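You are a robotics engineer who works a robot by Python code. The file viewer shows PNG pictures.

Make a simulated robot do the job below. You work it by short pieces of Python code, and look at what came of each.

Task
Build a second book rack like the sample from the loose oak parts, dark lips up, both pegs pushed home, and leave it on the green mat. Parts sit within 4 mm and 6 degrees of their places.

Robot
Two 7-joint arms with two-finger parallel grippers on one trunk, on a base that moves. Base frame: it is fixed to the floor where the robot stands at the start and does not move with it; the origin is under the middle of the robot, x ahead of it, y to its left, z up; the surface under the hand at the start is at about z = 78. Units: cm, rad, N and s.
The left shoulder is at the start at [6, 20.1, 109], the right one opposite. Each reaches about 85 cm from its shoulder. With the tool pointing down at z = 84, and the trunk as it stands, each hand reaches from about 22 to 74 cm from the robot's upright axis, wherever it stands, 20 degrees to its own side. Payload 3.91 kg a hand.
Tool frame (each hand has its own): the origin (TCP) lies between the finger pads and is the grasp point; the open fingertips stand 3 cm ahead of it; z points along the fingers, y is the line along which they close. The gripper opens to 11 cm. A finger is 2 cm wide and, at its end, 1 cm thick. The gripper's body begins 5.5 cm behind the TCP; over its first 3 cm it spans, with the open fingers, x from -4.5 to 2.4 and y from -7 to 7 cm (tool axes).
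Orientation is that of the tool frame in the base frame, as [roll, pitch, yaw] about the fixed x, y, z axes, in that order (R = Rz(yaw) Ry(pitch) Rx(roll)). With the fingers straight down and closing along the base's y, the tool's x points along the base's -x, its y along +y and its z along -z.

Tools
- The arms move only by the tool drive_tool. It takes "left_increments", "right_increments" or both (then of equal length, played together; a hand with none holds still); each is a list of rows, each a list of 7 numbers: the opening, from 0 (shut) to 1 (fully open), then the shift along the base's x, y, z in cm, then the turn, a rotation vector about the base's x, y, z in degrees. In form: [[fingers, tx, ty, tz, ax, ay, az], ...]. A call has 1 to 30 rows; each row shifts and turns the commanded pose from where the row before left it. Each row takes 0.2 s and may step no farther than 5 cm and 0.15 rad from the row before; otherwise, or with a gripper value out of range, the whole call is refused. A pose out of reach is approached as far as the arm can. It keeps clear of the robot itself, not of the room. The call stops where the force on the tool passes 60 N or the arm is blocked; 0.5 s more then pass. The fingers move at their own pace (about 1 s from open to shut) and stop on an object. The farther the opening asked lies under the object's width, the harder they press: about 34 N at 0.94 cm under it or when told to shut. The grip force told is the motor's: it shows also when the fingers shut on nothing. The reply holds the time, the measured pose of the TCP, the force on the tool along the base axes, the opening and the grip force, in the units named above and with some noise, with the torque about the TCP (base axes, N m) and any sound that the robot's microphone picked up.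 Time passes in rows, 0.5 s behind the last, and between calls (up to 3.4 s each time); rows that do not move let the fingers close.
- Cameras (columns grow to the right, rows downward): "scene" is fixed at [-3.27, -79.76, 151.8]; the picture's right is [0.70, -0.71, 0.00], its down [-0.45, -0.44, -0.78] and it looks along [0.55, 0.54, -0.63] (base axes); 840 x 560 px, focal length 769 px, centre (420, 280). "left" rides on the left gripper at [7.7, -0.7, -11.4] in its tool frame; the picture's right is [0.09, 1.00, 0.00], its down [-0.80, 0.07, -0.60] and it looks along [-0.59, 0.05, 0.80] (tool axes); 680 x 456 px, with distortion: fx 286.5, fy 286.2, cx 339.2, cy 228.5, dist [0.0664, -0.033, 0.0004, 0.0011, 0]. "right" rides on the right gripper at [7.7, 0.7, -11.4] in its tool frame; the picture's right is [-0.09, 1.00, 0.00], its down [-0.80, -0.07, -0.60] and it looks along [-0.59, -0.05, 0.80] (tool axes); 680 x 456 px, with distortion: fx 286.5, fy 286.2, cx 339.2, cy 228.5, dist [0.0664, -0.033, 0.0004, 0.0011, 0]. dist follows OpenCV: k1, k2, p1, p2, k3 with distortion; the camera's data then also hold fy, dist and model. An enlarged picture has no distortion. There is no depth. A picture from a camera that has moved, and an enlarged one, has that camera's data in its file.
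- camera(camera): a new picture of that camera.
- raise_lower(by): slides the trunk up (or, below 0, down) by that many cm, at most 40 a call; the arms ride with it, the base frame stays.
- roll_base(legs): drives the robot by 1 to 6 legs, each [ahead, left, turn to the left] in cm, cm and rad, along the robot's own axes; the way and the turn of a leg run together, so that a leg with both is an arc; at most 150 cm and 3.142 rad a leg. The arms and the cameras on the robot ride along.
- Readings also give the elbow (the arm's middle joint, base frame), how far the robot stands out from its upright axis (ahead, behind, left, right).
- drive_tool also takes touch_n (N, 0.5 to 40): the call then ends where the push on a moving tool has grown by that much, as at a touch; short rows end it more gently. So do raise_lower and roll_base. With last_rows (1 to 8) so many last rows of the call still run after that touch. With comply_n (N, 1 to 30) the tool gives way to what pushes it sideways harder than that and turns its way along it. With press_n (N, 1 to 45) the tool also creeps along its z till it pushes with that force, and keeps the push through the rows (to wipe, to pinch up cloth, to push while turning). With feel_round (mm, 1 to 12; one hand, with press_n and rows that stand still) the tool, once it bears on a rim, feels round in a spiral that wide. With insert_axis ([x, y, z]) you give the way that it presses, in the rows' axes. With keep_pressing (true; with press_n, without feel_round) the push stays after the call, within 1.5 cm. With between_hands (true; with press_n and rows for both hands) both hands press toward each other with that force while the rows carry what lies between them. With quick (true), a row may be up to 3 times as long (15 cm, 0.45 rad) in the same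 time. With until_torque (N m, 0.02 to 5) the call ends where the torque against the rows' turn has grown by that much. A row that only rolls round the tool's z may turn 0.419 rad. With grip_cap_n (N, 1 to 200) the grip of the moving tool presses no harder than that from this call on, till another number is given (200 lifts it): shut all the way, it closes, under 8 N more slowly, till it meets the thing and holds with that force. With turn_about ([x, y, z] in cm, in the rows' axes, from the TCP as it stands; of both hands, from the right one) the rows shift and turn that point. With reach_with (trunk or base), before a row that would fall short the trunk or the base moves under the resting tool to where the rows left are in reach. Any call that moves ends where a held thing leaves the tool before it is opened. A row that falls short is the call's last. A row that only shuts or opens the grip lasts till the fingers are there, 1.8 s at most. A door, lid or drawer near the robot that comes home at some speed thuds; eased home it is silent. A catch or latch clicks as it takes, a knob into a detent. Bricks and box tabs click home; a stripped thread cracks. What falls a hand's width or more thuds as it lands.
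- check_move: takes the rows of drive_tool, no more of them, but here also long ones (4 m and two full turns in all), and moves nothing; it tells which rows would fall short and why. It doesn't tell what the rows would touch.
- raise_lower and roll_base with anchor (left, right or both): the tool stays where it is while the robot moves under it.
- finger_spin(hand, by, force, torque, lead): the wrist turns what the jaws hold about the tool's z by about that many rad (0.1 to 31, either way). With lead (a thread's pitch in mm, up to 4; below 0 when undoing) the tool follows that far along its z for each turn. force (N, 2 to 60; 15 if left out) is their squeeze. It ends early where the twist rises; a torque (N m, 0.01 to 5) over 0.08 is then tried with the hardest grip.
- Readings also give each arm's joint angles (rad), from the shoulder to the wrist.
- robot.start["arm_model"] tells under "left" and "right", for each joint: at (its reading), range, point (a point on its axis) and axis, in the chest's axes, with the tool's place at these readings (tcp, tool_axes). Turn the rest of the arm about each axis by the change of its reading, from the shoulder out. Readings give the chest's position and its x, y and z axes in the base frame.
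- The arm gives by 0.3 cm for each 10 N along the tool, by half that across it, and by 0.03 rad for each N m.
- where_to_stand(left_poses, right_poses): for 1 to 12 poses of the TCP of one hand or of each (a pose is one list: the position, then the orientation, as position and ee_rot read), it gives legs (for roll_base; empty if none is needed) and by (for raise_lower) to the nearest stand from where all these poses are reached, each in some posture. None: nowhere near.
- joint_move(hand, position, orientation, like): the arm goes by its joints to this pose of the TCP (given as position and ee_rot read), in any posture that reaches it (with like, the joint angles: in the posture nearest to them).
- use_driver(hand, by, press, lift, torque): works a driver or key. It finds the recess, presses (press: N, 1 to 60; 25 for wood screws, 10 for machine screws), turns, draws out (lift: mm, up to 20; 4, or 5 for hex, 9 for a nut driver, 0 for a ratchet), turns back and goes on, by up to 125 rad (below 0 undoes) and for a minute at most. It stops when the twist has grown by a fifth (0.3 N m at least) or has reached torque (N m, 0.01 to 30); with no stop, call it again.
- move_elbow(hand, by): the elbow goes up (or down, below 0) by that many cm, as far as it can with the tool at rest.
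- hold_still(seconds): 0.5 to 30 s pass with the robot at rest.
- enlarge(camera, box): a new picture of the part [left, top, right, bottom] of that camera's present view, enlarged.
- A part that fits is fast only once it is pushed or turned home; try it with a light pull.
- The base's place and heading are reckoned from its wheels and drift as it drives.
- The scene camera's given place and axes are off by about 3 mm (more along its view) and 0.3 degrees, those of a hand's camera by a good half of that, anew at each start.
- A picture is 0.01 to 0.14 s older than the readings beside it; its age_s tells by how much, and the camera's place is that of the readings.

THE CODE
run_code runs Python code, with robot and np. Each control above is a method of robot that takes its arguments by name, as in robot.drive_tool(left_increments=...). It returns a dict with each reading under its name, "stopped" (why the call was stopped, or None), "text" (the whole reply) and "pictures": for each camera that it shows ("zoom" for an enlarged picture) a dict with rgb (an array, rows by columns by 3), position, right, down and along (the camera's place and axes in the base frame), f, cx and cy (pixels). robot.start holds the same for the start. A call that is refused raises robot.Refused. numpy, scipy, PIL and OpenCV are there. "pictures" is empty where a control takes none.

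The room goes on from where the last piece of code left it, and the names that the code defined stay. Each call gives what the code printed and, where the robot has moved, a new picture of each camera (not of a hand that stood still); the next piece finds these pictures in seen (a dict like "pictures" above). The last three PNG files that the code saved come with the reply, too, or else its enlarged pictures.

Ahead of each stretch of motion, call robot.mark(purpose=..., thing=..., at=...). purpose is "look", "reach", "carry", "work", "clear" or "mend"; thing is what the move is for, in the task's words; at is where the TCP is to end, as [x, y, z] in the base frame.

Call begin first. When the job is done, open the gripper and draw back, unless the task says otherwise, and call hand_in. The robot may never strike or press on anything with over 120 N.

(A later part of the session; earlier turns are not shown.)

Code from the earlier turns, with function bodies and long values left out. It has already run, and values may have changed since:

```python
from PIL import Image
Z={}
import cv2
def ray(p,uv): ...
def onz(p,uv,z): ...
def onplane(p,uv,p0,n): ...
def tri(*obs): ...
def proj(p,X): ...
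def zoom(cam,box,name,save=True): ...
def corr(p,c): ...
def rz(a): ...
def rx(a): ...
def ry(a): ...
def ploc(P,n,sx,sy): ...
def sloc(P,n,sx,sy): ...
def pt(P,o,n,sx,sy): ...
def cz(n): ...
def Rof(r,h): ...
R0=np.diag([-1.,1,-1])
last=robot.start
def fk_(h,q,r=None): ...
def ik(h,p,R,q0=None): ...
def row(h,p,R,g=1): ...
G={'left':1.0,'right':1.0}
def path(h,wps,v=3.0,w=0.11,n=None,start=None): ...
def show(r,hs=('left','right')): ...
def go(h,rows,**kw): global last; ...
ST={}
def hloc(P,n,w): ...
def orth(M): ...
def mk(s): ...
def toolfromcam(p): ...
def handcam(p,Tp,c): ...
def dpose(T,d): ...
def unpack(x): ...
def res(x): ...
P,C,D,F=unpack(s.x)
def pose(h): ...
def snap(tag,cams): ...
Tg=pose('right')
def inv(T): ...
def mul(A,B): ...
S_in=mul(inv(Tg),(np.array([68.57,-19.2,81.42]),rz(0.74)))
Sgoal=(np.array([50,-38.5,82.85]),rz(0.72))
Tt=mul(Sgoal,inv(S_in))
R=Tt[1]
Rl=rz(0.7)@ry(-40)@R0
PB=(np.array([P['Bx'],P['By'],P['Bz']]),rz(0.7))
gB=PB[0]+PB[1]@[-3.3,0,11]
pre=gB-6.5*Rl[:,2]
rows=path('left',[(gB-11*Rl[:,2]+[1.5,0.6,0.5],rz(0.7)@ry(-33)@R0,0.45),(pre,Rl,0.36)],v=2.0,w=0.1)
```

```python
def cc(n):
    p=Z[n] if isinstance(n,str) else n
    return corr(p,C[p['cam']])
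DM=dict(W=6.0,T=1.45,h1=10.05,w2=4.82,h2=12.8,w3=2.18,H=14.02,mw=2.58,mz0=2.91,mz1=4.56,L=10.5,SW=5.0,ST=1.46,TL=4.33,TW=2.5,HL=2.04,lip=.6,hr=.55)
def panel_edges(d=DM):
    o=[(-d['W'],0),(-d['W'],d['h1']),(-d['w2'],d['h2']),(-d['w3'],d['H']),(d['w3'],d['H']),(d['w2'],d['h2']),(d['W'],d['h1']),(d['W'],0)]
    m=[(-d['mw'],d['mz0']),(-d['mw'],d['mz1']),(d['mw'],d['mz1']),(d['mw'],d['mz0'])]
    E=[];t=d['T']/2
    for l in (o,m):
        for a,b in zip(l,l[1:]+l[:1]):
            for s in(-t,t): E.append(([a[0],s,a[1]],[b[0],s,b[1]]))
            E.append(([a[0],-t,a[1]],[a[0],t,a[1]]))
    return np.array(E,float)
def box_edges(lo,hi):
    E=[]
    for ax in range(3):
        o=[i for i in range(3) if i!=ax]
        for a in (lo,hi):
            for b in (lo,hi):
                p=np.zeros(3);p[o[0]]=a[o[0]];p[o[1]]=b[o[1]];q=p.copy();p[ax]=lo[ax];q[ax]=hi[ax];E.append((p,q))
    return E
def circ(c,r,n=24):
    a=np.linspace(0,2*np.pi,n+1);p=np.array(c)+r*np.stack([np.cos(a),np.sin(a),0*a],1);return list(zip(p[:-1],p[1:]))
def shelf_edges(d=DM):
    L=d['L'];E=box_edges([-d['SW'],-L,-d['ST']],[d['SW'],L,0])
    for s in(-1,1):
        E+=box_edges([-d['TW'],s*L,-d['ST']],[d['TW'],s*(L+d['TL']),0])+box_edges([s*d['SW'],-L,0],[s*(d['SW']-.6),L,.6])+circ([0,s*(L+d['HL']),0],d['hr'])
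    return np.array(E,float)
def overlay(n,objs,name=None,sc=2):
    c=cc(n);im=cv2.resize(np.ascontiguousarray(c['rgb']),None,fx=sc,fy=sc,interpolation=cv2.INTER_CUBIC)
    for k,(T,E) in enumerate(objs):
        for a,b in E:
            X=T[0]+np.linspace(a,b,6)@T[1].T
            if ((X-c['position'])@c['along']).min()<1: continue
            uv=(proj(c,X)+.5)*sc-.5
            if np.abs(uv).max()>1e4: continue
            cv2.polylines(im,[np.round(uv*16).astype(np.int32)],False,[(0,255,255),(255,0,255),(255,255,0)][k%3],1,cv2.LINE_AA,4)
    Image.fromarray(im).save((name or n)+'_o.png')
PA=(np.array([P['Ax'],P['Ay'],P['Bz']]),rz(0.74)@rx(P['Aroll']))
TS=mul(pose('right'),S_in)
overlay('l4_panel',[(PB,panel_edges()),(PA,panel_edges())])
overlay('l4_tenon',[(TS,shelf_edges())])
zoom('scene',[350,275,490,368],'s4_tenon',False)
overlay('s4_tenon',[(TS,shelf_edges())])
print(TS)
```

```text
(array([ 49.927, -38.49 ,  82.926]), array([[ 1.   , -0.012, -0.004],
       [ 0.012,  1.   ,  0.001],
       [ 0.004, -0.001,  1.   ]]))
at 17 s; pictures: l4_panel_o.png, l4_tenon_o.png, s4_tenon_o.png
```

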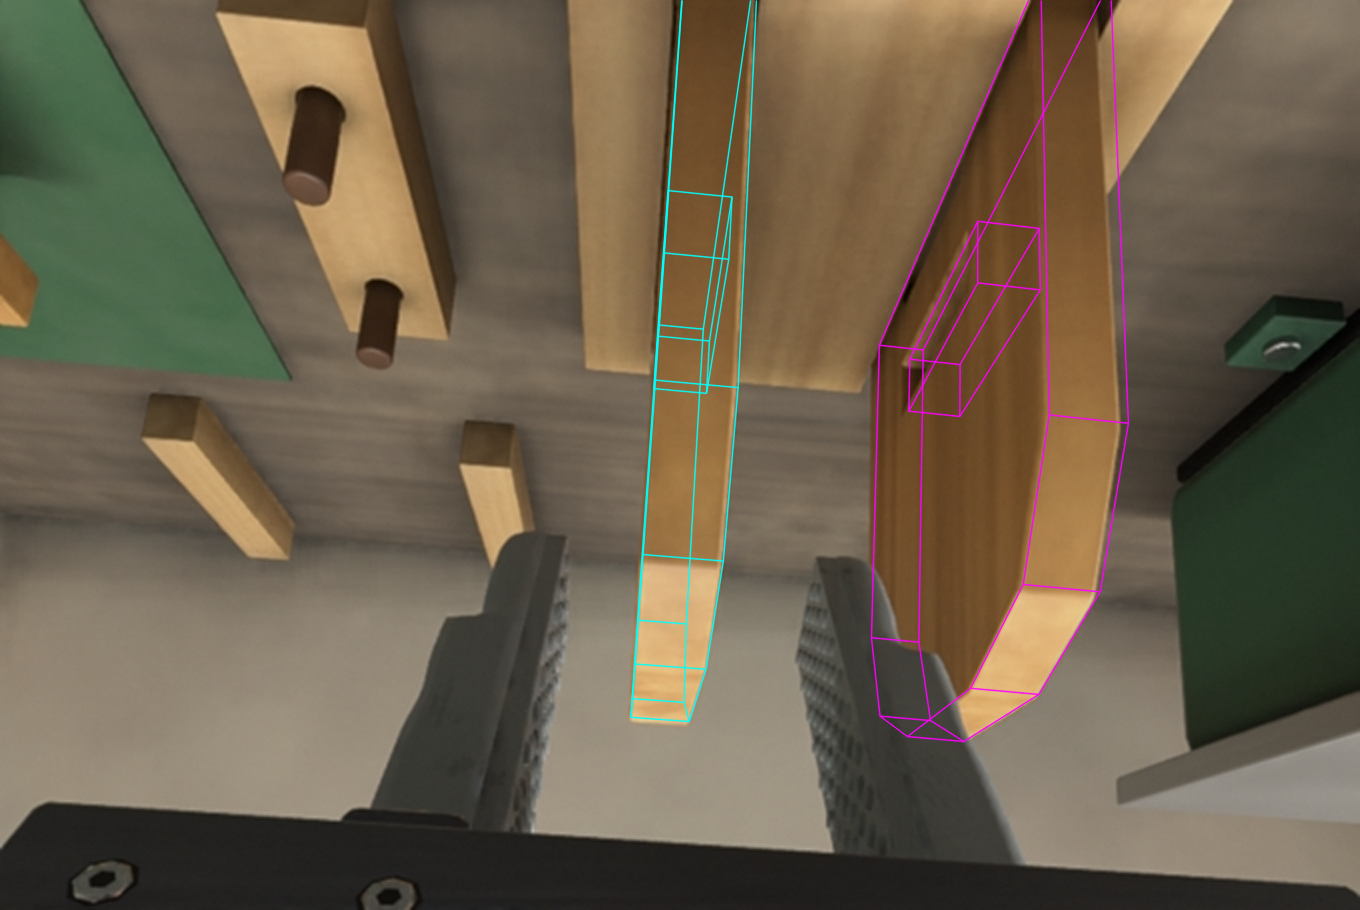

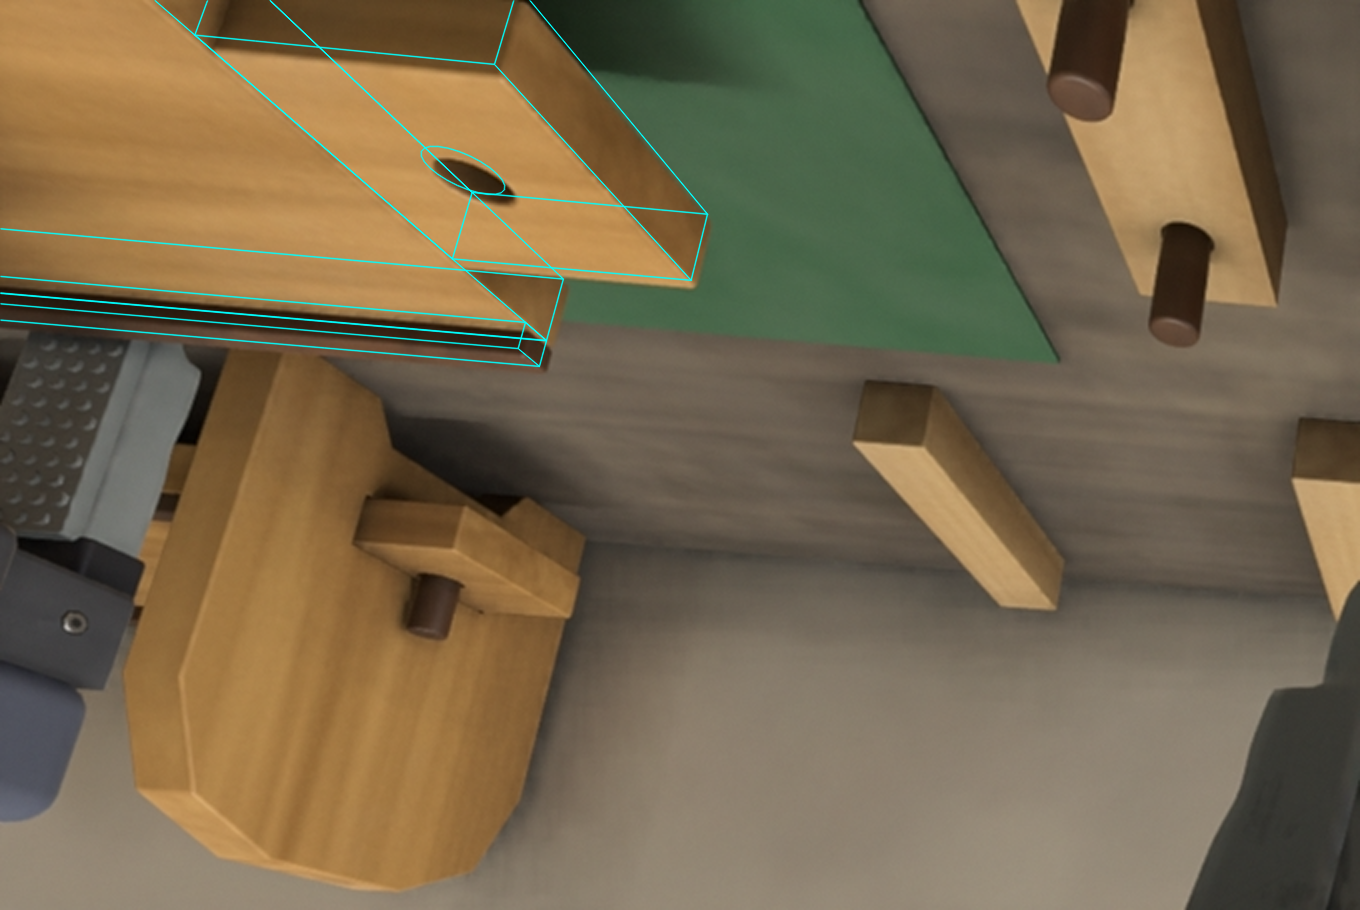

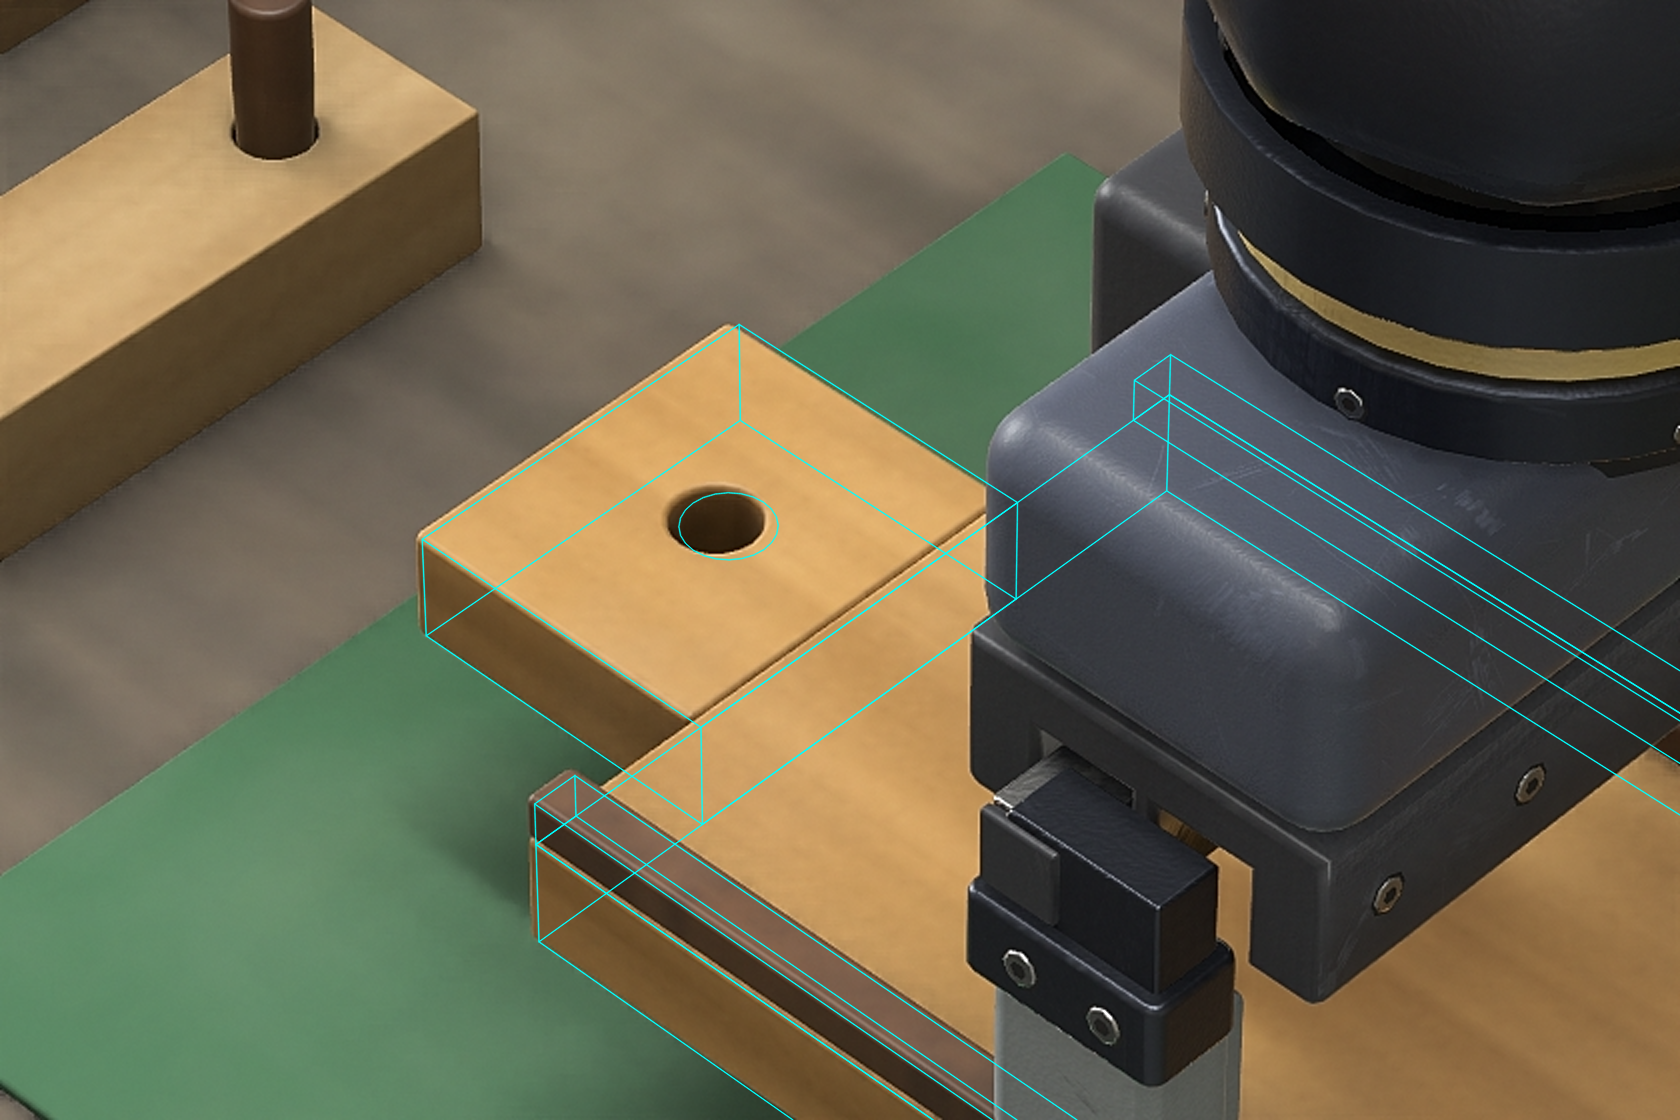

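```python
gB[1]=-6.52
rows=path('left',[(gB,Rl,0.36)],v=1.3)
r=go('left',rows+[[0,0,0,0,0,0,0]])
snap('5',['left','scene'])
Tg=pose('left');print(Tg,gB)
zoom('scene',[232,225,372,318],'s5_endbot',False)
overlay('s5_endbot',[(PB,panel_edges())])
```

```text
t 20.1 stopped: None
left [46.49, -6.46, 89.23] [-3.139, 0.694, -3.127] F [-0.2, 0.4, 0.4] M [-0.02, 0.0, -0.03] w 1.47 gf 34.0 q [-1.34, 1.271, -0.791, 1.887, -0.885, 0.023, 1.855] el [13.33, -5.87, 129.08]
right [49.93, -37.11, 83.4] [-3.132, 0.002, -1.559] F [-0.2, -0.7, -3.8] M [0.06, 0.03, -0.03] w 9.98 gf 34.0 q [0.702, 0.883, 0.496, 1.529, -0.962, 0.894, -1.314] el [26.17, -43.21, 123.7]
{"left joints allow a turn about the tool's z of": [6.283, -4.887]} chest [0.15, -0.33, 108.89] [-0.16, -0.25, -0.001]
(array([46.501, -6.514, 89.297]), array([[-0.769, -0.012,  0.639],
       [-0.011,  1.   ,  0.006],
       [-0.639, -0.003, -0.769]])) [46.616 -6.52  89.368]
at 20 s; pictures: scene, left, s5_endbot_o.png
```

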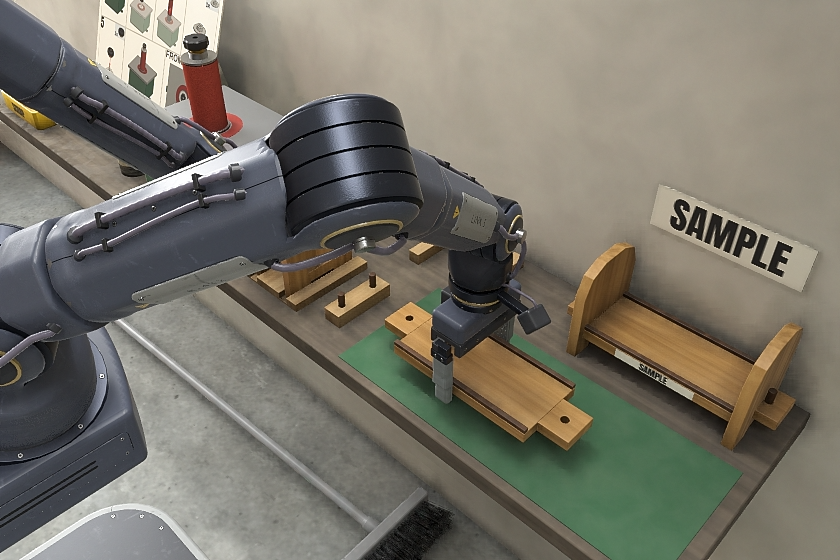

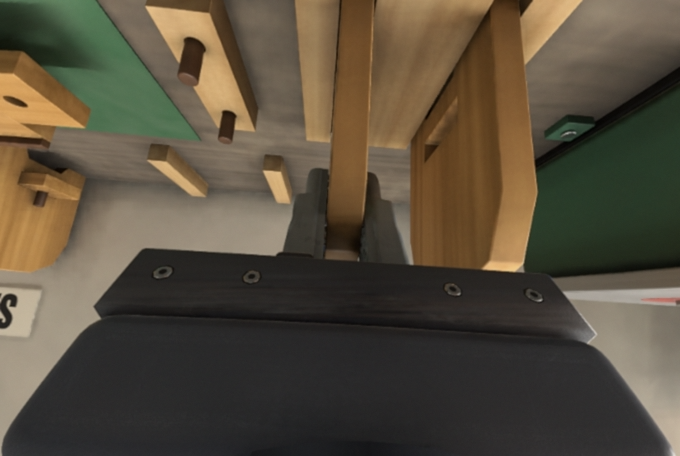

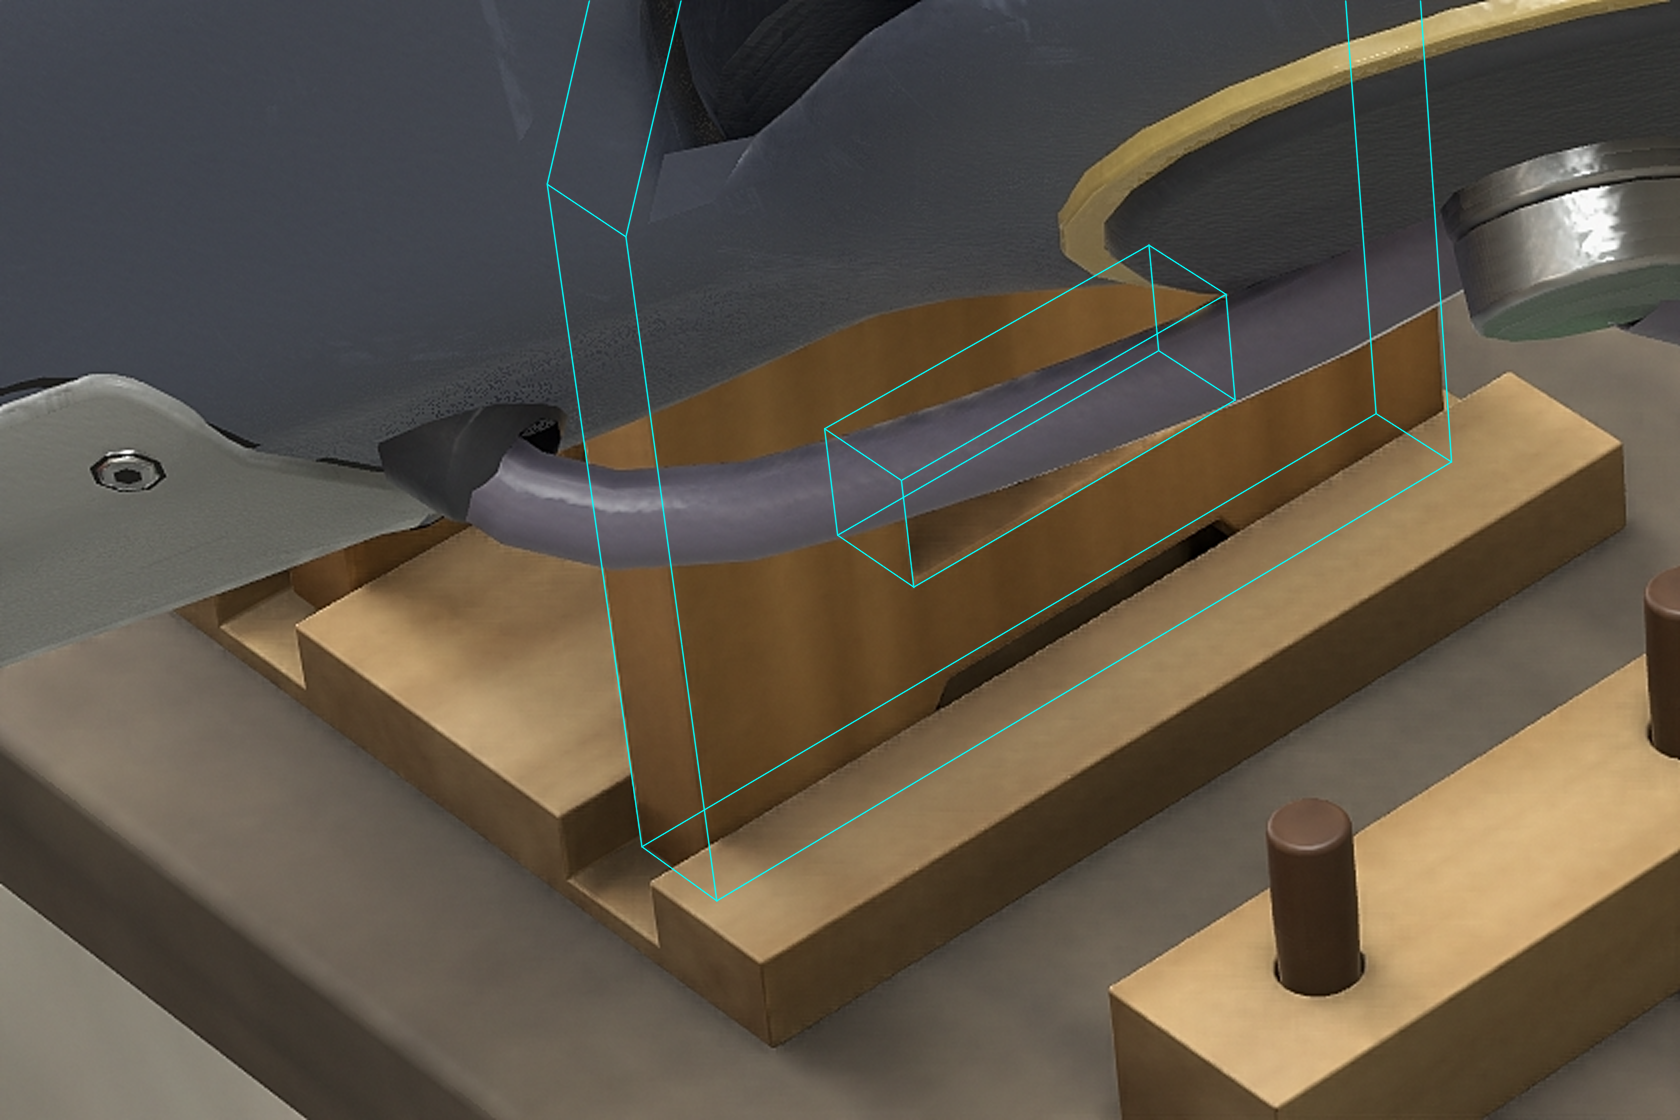

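```python
DM.update(T=1.48,ST=1.48,W=5.98)
def inhand(Tg,Tp):
    t,R=mul(inv(Tg),Tp); t=t.copy(); t[1]=0
    y=np.array([0,1.,0])*np.sign(R[1,1]); z=R[:,2].copy(); z[1]=0; z/=np.linalg.norm(z)
    return t,np.stack([np.cross(y,z),y,z],1)
B_in=inhand(Tg,PB); print(B_in)
TS=(TS[0]+[0.02,0.12,0.03],TS[1])
def onshelf(TS,s,gap):  # panel pose for tenon s with the given gap to the shoulder
    return TS[0]+TS[1]@[0,s*(10.5+.75+gap),-.74-3.735],TS[1]@(np.eye(3) if s>0 else rz(180))
Tpre=mul(onshelf(TS,1,4.9),inv(B_in)); Tfin=mul(onshelf(TS,1,0),inv(B_in)); print(Tpre,Tfin[0])
p=Tg[0];R=Tpre[1];x=Tpre[0][0]
rows=path('left',[(p+[0,-.05,2.3],Tg[1],0),([x,-10,p[2]+5.4],R,0),([x,-16,p[2]+5.7],R,0),([x,-20.6,p[2]+3.5],R,0),(Tpre[0],R,0)],v=1.6)
ck=robot.check_move(left_increments=rows+[[0,0,-5,0,0,0,0]])['text'];print(ck)
if 'every row' in ck:
    robot.mark(purpose='carry',thing='first oak end panel',at=[float(a) for a in Tfin[0]])
    r=go('left',rows)
    snap('6',['left','scene','right'])
    TB=mul(pose('left'),B_in); TS6=mul(pose('right'),S_in); print(TB,TS6)
    zoom('scene',[335,270,475,363],'s6_tenon')
    zoom('left',[190,0,400,140],'l6_tenon')
```

```text
(array([ 4.362,  0.   , 10.587]), array([[-0.769,  0.   , -0.639],
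       [ 0.   ,  1.   ,  0.   ],
       [ 0.639,  0.   , -0.769]]))
(array([ 46.312, -22.254,  89.373]), array([[-0.766, -0.012,  0.643],
       [-0.01 ,  1.   ,  0.007],
       [-0.643, -0.001, -0.766]])) [ 46.37  -27.153  89.38 ]
every row is in reach
t 23.9 stopped: None
left [46.36, -22.16, 89.41] [-3.139, 0.702, -3.127] F [-0.8, -0.3, -1.3] M [0.01, 0.04, 0.01] w 1.45 gf 33.6 q [-1.225, 1.339, -0.414, 1.374, -0.778, 0.546, 1.71] el [17.2, -6.63, 126.96]
right [49.93, -37.11, 83.4] [-3.132, 0.002, -1.559] F [0.1, -0.5, -2.8] M [0.04, 0.0, 0.0] w 9.98 gf 34.1 q [0.702, 0.883, 0.496, 1.531, -0.963, 0.892, -1.314] el [26.05, -43.34, 123.47]
{"left joints allow a turn about the tool's z of": [4.887, -2.094]} chest [0.17, -0.36, 108.9] [-0.16, -0.25, -0.001]
(array([ 49.905, -22.208,  78.545]), array([[ 1.   , -0.013, -0.007],
       [ 0.013,  1.   ,  0.001],
       [ 0.007, -0.001,  1.   ]])) (array([ 49.937, -38.491,  82.916]), array([[ 1.   , -0.012, -0.004],
       [ 0.012,  1.   ,  0.001],
       [ 0.004, -0.001,  1.   ]]))
at 24 s; pictures: scene, left, s6_tenon.png, l6_tenon.png
```

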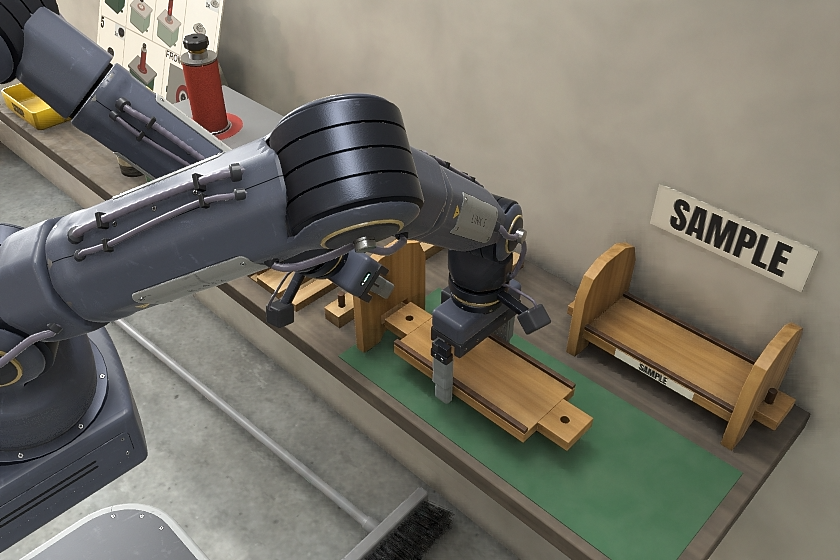

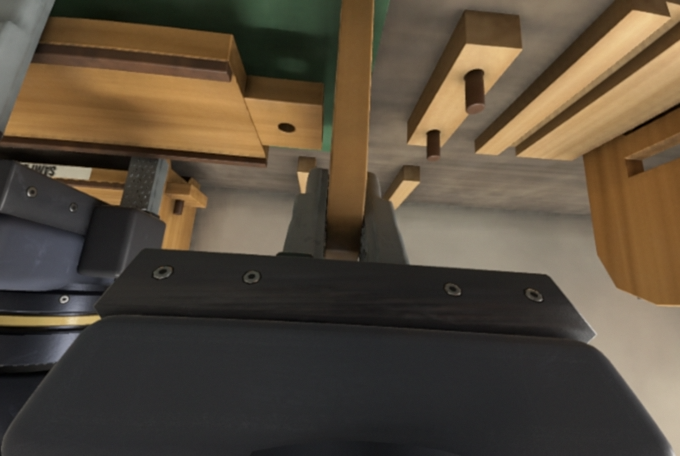

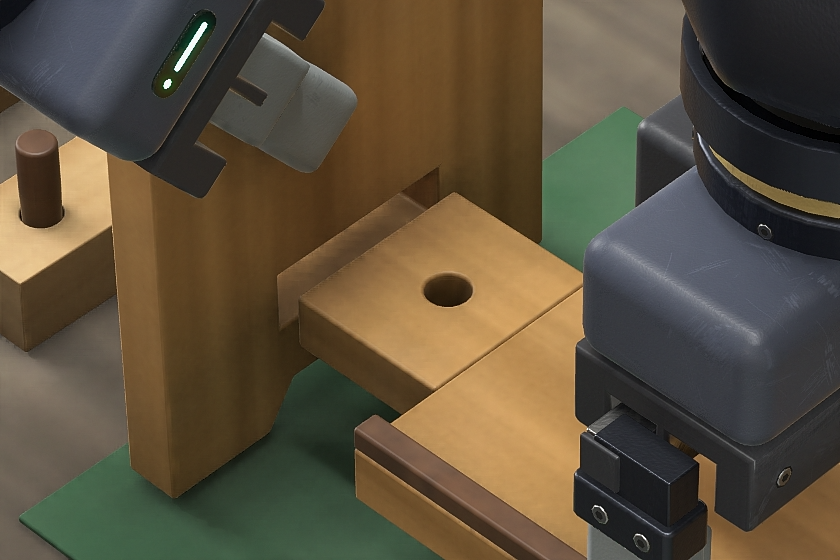

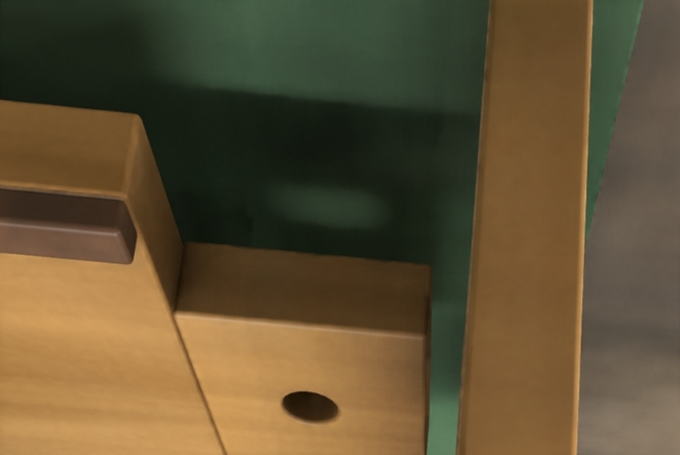

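```python
def crop(n,box,sc,name):
    im=Z[n]['rgb'][box[1]:box[3],box[0]:box[2]].astype(float)
    im=np.clip((im/ max(1,np.percentile(im,99.5)))**0.8*255,0,255).astype(np.uint8)
    im=cv2.resize(im,None,fx=sc,fy=sc,interpolation=cv2.INTER_CUBIC)
    for u in range((box[0]//20+1)*20,box[2],20):
        x=int((u-box[0]+.5)*sc);cv2.line(im,(x,0),(x,8),(255,255,255),1);cv2.putText(im,str(u),(x-12,20),0,.4,(255,255,255),1)
        for v in range((box[1]//20+1)*20,box[3],20): cv2.circle(im,(x,int((v-box[1]+.5)*sc)),1,(0,255,255),-1)
    for v in range((box[1]//20+1)*20,box[3],20):
        y=int((v-box[1]+.5)*sc);cv2.line(im,(0,y),(8,y),(255,255,255),1);cv2.putText(im,str(v),(10,y+4),0,.4,(255,255,255),1)
    Image.fromarray(im).save(name+'.png')
crop('s6_tenon',(250,145,490,385),4,'c1')
overlay('l6_tenon',[(TB,panel_edges()),(TS,shelf_edges())])
overlay('s6_tenon',[(TB,panel_edges()),(TS,shelf_edges())])
```

```text
at 24 s; pictures: c1.png, l6_tenon_o.png, s6_tenon_o.png
```

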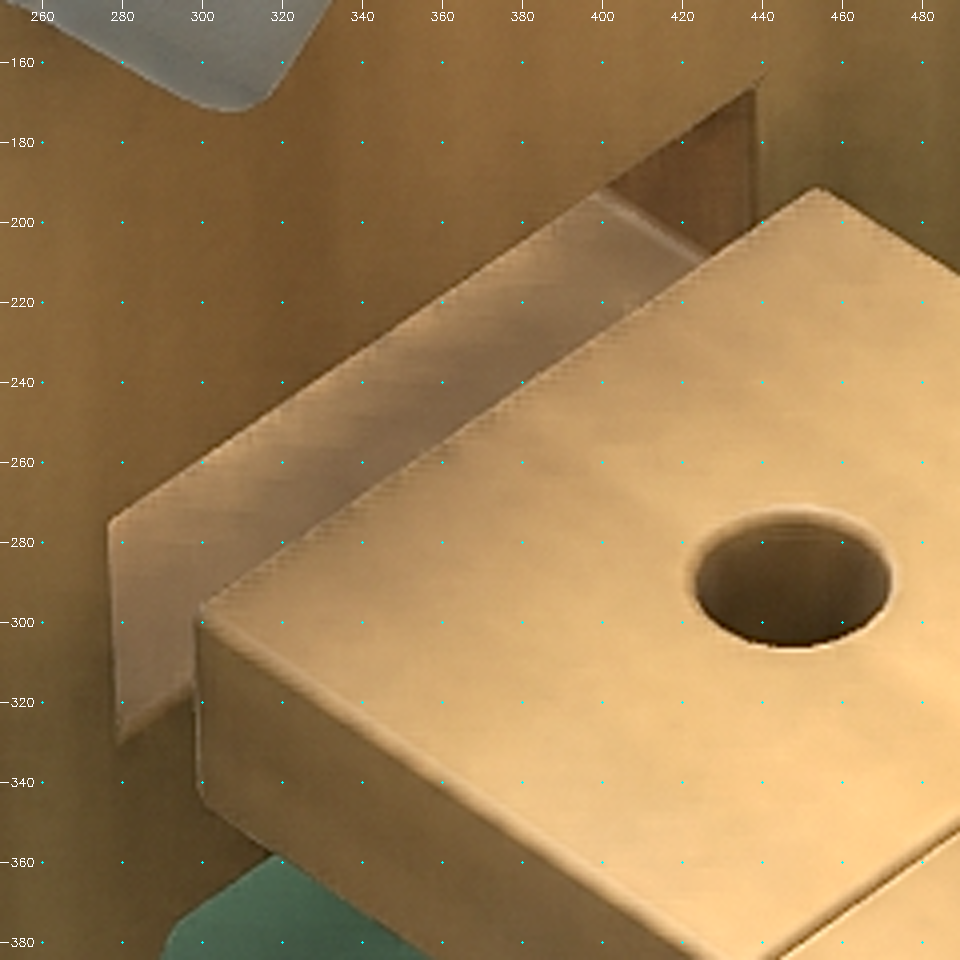

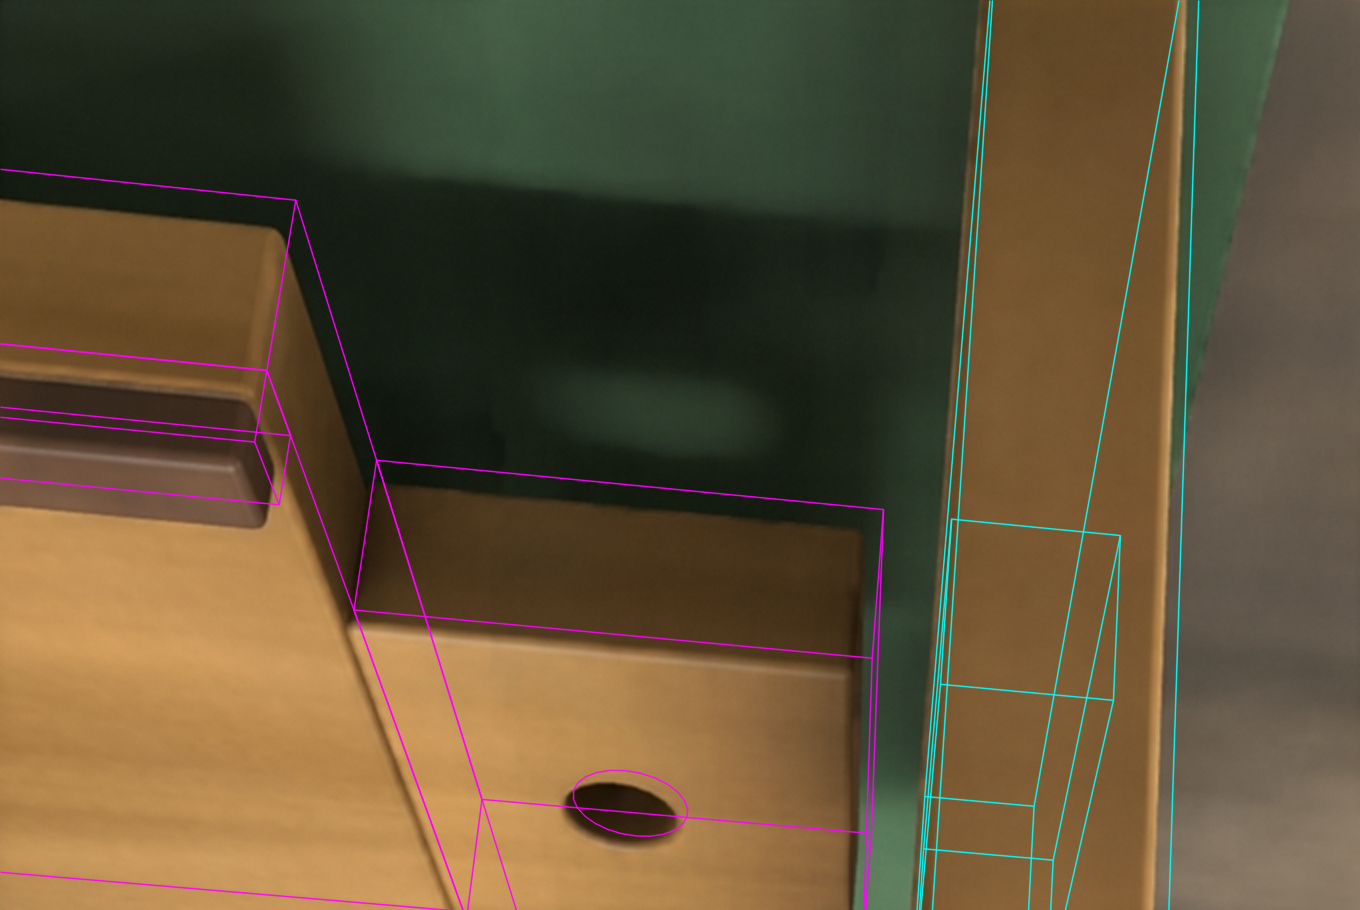

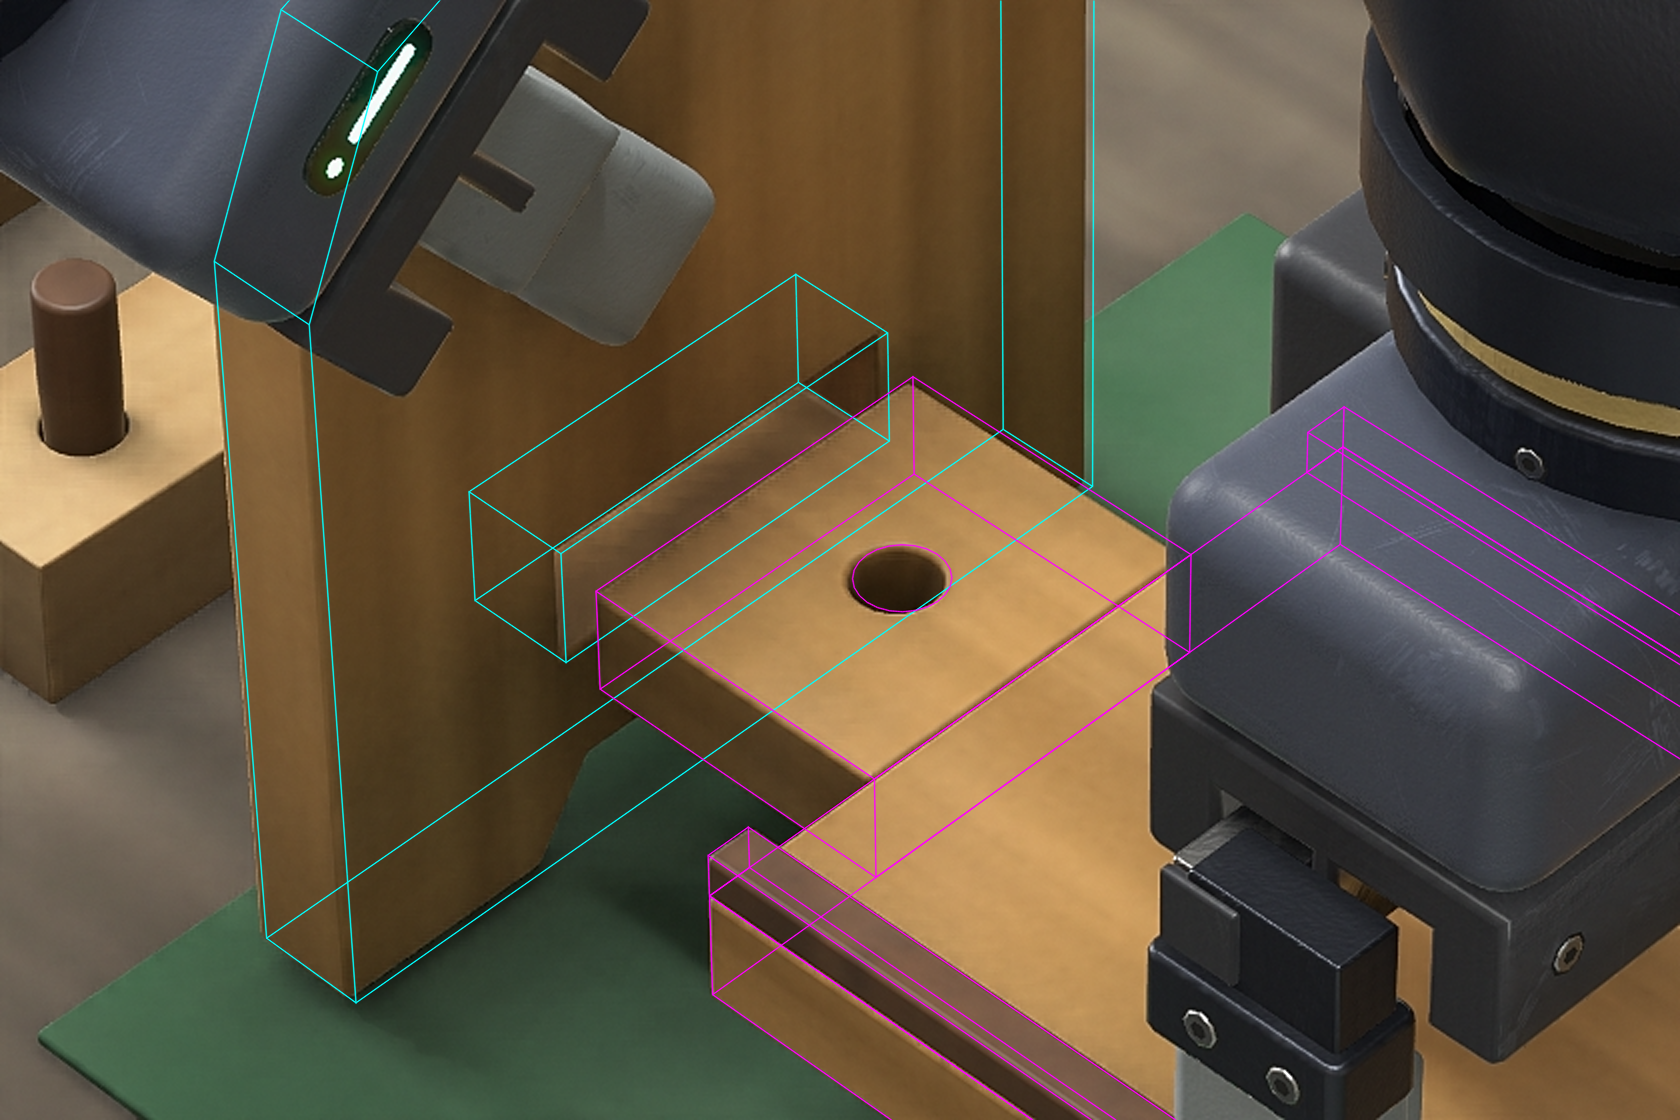

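```python
c=cc('s6_tenon'); n=TS[1][:,1]; tip=TS[0]+n*14.82
for g in (0.62,0.69,0.76):
    t=[TS[1].T@(onplane(c,uv,tip,n)-tip) for uv in [(297.7,297.5),(299.5,344.5),(454,190)]]
    m=[TS[1].T@(onplane(c,uv,tip+g*n,n)-tip) for uv in [(276.5,275.5),(279,329),(437.5,166.5)]]
    print(g,np.array(t),np.array(m)-t,sep='\n')
```

```text
0.62
[[-2.506 -0.    -0.061]
 [-2.511 -0.    -1.479]
 [ 2.426  0.    -0.012]]
[[-0.041  0.62   0.293]
 [-0.034  0.62   0.095]
 [ 0.099  0.62   0.272]]
0.69
[[-2.506 -0.    -0.061]
 [-2.511 -0.    -1.479]
 [ 2.426  0.    -0.012]]
[[0.022 0.69  0.208]
 [0.029 0.69  0.008]
 [0.168 0.69  0.187]]
0.76
[[-2.506 -0.    -0.061]
 [-2.511 -0.    -1.479]
 [ 2.426  0.    -0.012]]
[[ 0.085  0.76   0.123]
 [ 0.092  0.76  -0.08 ]
 [ 0.237  0.76   0.102]]
at 24 s; pictures: none, as the robot has not moved
```

```python
robot.mark(purpose='work',thing='first oak end panel onto the shelf tenon',at=[float(a) for a in Tfin[0]])
def lin(d,g=0): return [g]+[float(a) for a in d]+[0,0,0]
n=TS[1][:,1]
rows=[lin(-0.15*n+[-0.1,0,-0.08])]+[lin(-0.15*n)]*6+[lin(-0.4*n)]*8+[lin(-0.15*n)]*8
r=go('left',rows,touch_n=3.5)
snap('7',['left','scene','right'])
TB=mul(pose('left'),B_in); print(TB)
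zoom('scene',[335,270,475,363],'s7_tenon')
zoom('left',[240,0,450,140],'l7_tenon')
```

```text
t 29.1 stopped: stopped in row 23 (left hand): the force on the tool changed by as much as was asked; the commanded pose now lies on the row's line, as far along as the tool got
left [46.07, -27.27, 89.37] [-3.141, 0.702, -3.127] F [-1.1, 1.8, -1.0] M [0.06, 0.06, 0.03] w 1.45 gf 33.7 q [-1.206, 1.429, -0.344, 1.148, -0.723, 0.693, 1.637] el [17.98, -7.4, 123.94]
right [49.86, -37.17, 83.24] [-3.132, 0.002, -1.559] F [-0.3, -0.9, -2.5] M [0.0, 0.02, -0.01] w 9.98 gf 34.2 q [0.705, 0.881, 0.496, 1.531, -0.962, 0.892, -1.318] el [25.87, -43.47, 123.47]
{"left joints allow a turn about the tool's z of": [4.712, -1.745], 'stopped in row 23 (left hand)': "the force on the tool changed by as much as was asked; the commanded pose now lies on the row's line, as far along as the tool got"} chest [0.24, -0.22, 108.96] [-0.16, -0.25, -0.001]
(array([ 49.681, -27.226,  78.458]), array([[ 1.   , -0.014, -0.007],
       [ 0.014,  1.   , -0.001],
       [ 0.007,  0.   ,  1.   ]]))
at 29 s; pictures: scene, left, s7_tenon.png, l7_tenon.png
```

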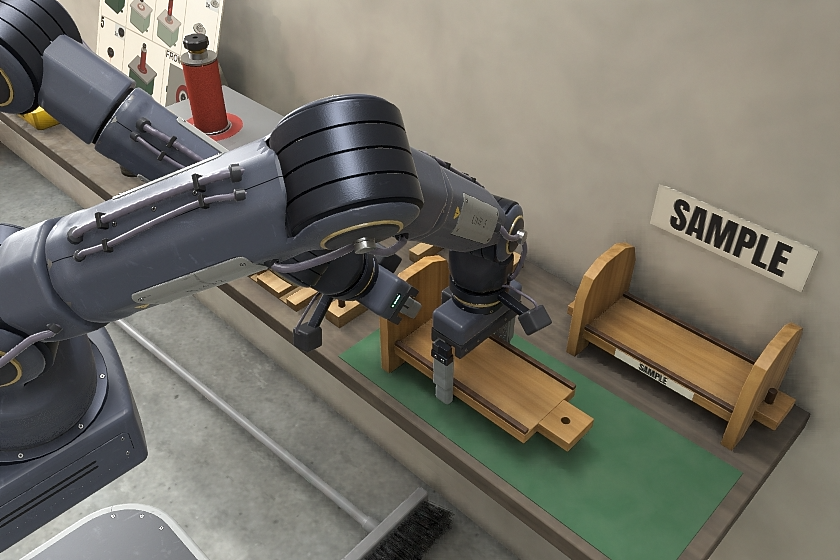

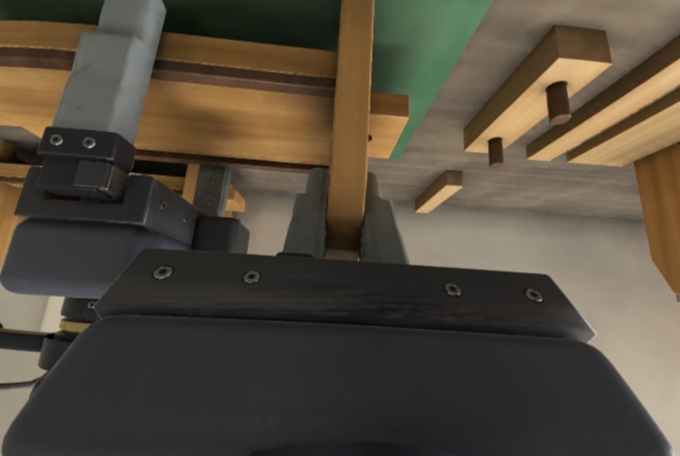

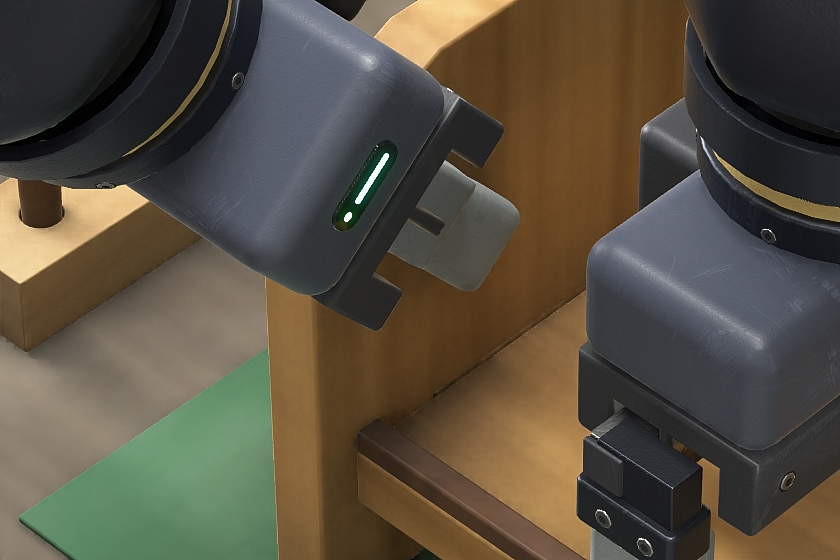

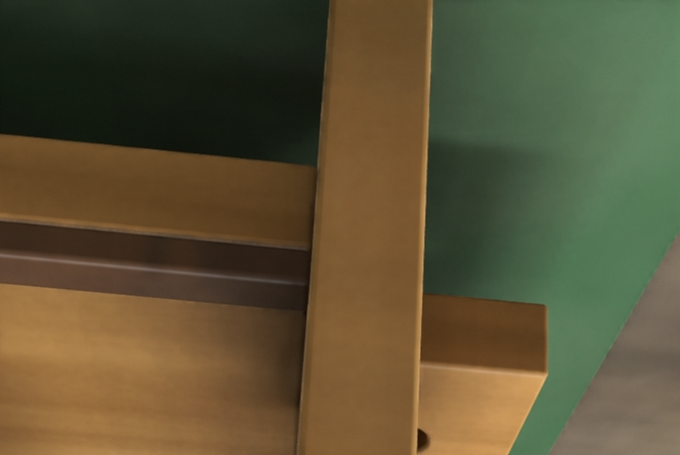

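```python
robot.mark(purpose='carry',thing='oak end panel and shelf onto the green mat',at=[46.1,-27.3,89.0])
def both(L,Rr,**kw):
    global last
    last=robot.drive_tool(left_increments=L,right_increments=Rr,**kw); G['left']=L[-1][0];G['right']=Rr[-1][0]; show(last); return last
rows=[lin([0,0,-0.06])]*10
r=both(rows,rows,touch_n=2.5)
snap('8',['left','scene','right'])
TB=mul(pose('left'),B_in); print(TB, mul(pose('right'),S_in))
zoom('scene',[350,300,490,393],'s8_tenon')
```

```text
t 31.0 stopped: stopped in row 7 (left hand): the force on the tool changed by as much as was asked; the commanded pose now lies on the row's line, as far along as the tool got
left [46.18, -27.29, 89.09] [-3.137, 0.704, -3.125] F [0.6, -1.4, 0.1] M [-0.06, 0.02, 0.0] w 1.45 gf 33.7 q [-1.208, 1.433, -0.347, 1.15, -0.724, 0.684, 1.642] el [17.96, -7.71, 124.25]
right [50.01, -37.2, 83.17] [-3.132, 0.002, -1.557] F [-0.6, 0.3, -2.8] M [0.06, 0.03, 0.05] w 9.98 gf 33.8 q [0.705, 0.888, 0.492, 1.525, -0.963, 0.888, -1.319] el [25.76, -43.44, 123.24]
{"left joints allow a turn about the tool's z of": [4.887, -1.745], "right joints allow a turn about the tool's z of": [5.061, -1.745], 'stopped in row 7 (left hand)': "the force on the tool changed by as much as was asked; the commanded pose now lies on the row's line, as far along as the tool got"} chest [0.24, -0.22, 108.96] [-0.16, -0.25, -0.001]
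(array([ 49.75 , -27.27 ,  78.171]), array([[ 1.   , -0.012, -0.009],
       [ 0.012,  1.   ,  0.003],
       [ 0.009, -0.003,  1.   ]])) (array([ 50.039, -38.579,  82.707]), array([[ 1.   , -0.014, -0.005],
       [ 0.014,  1.   ,  0.001],
       [ 0.005, -0.001,  1.   ]]))
at 31 s; pictures: scene, s8_tenon.png
```

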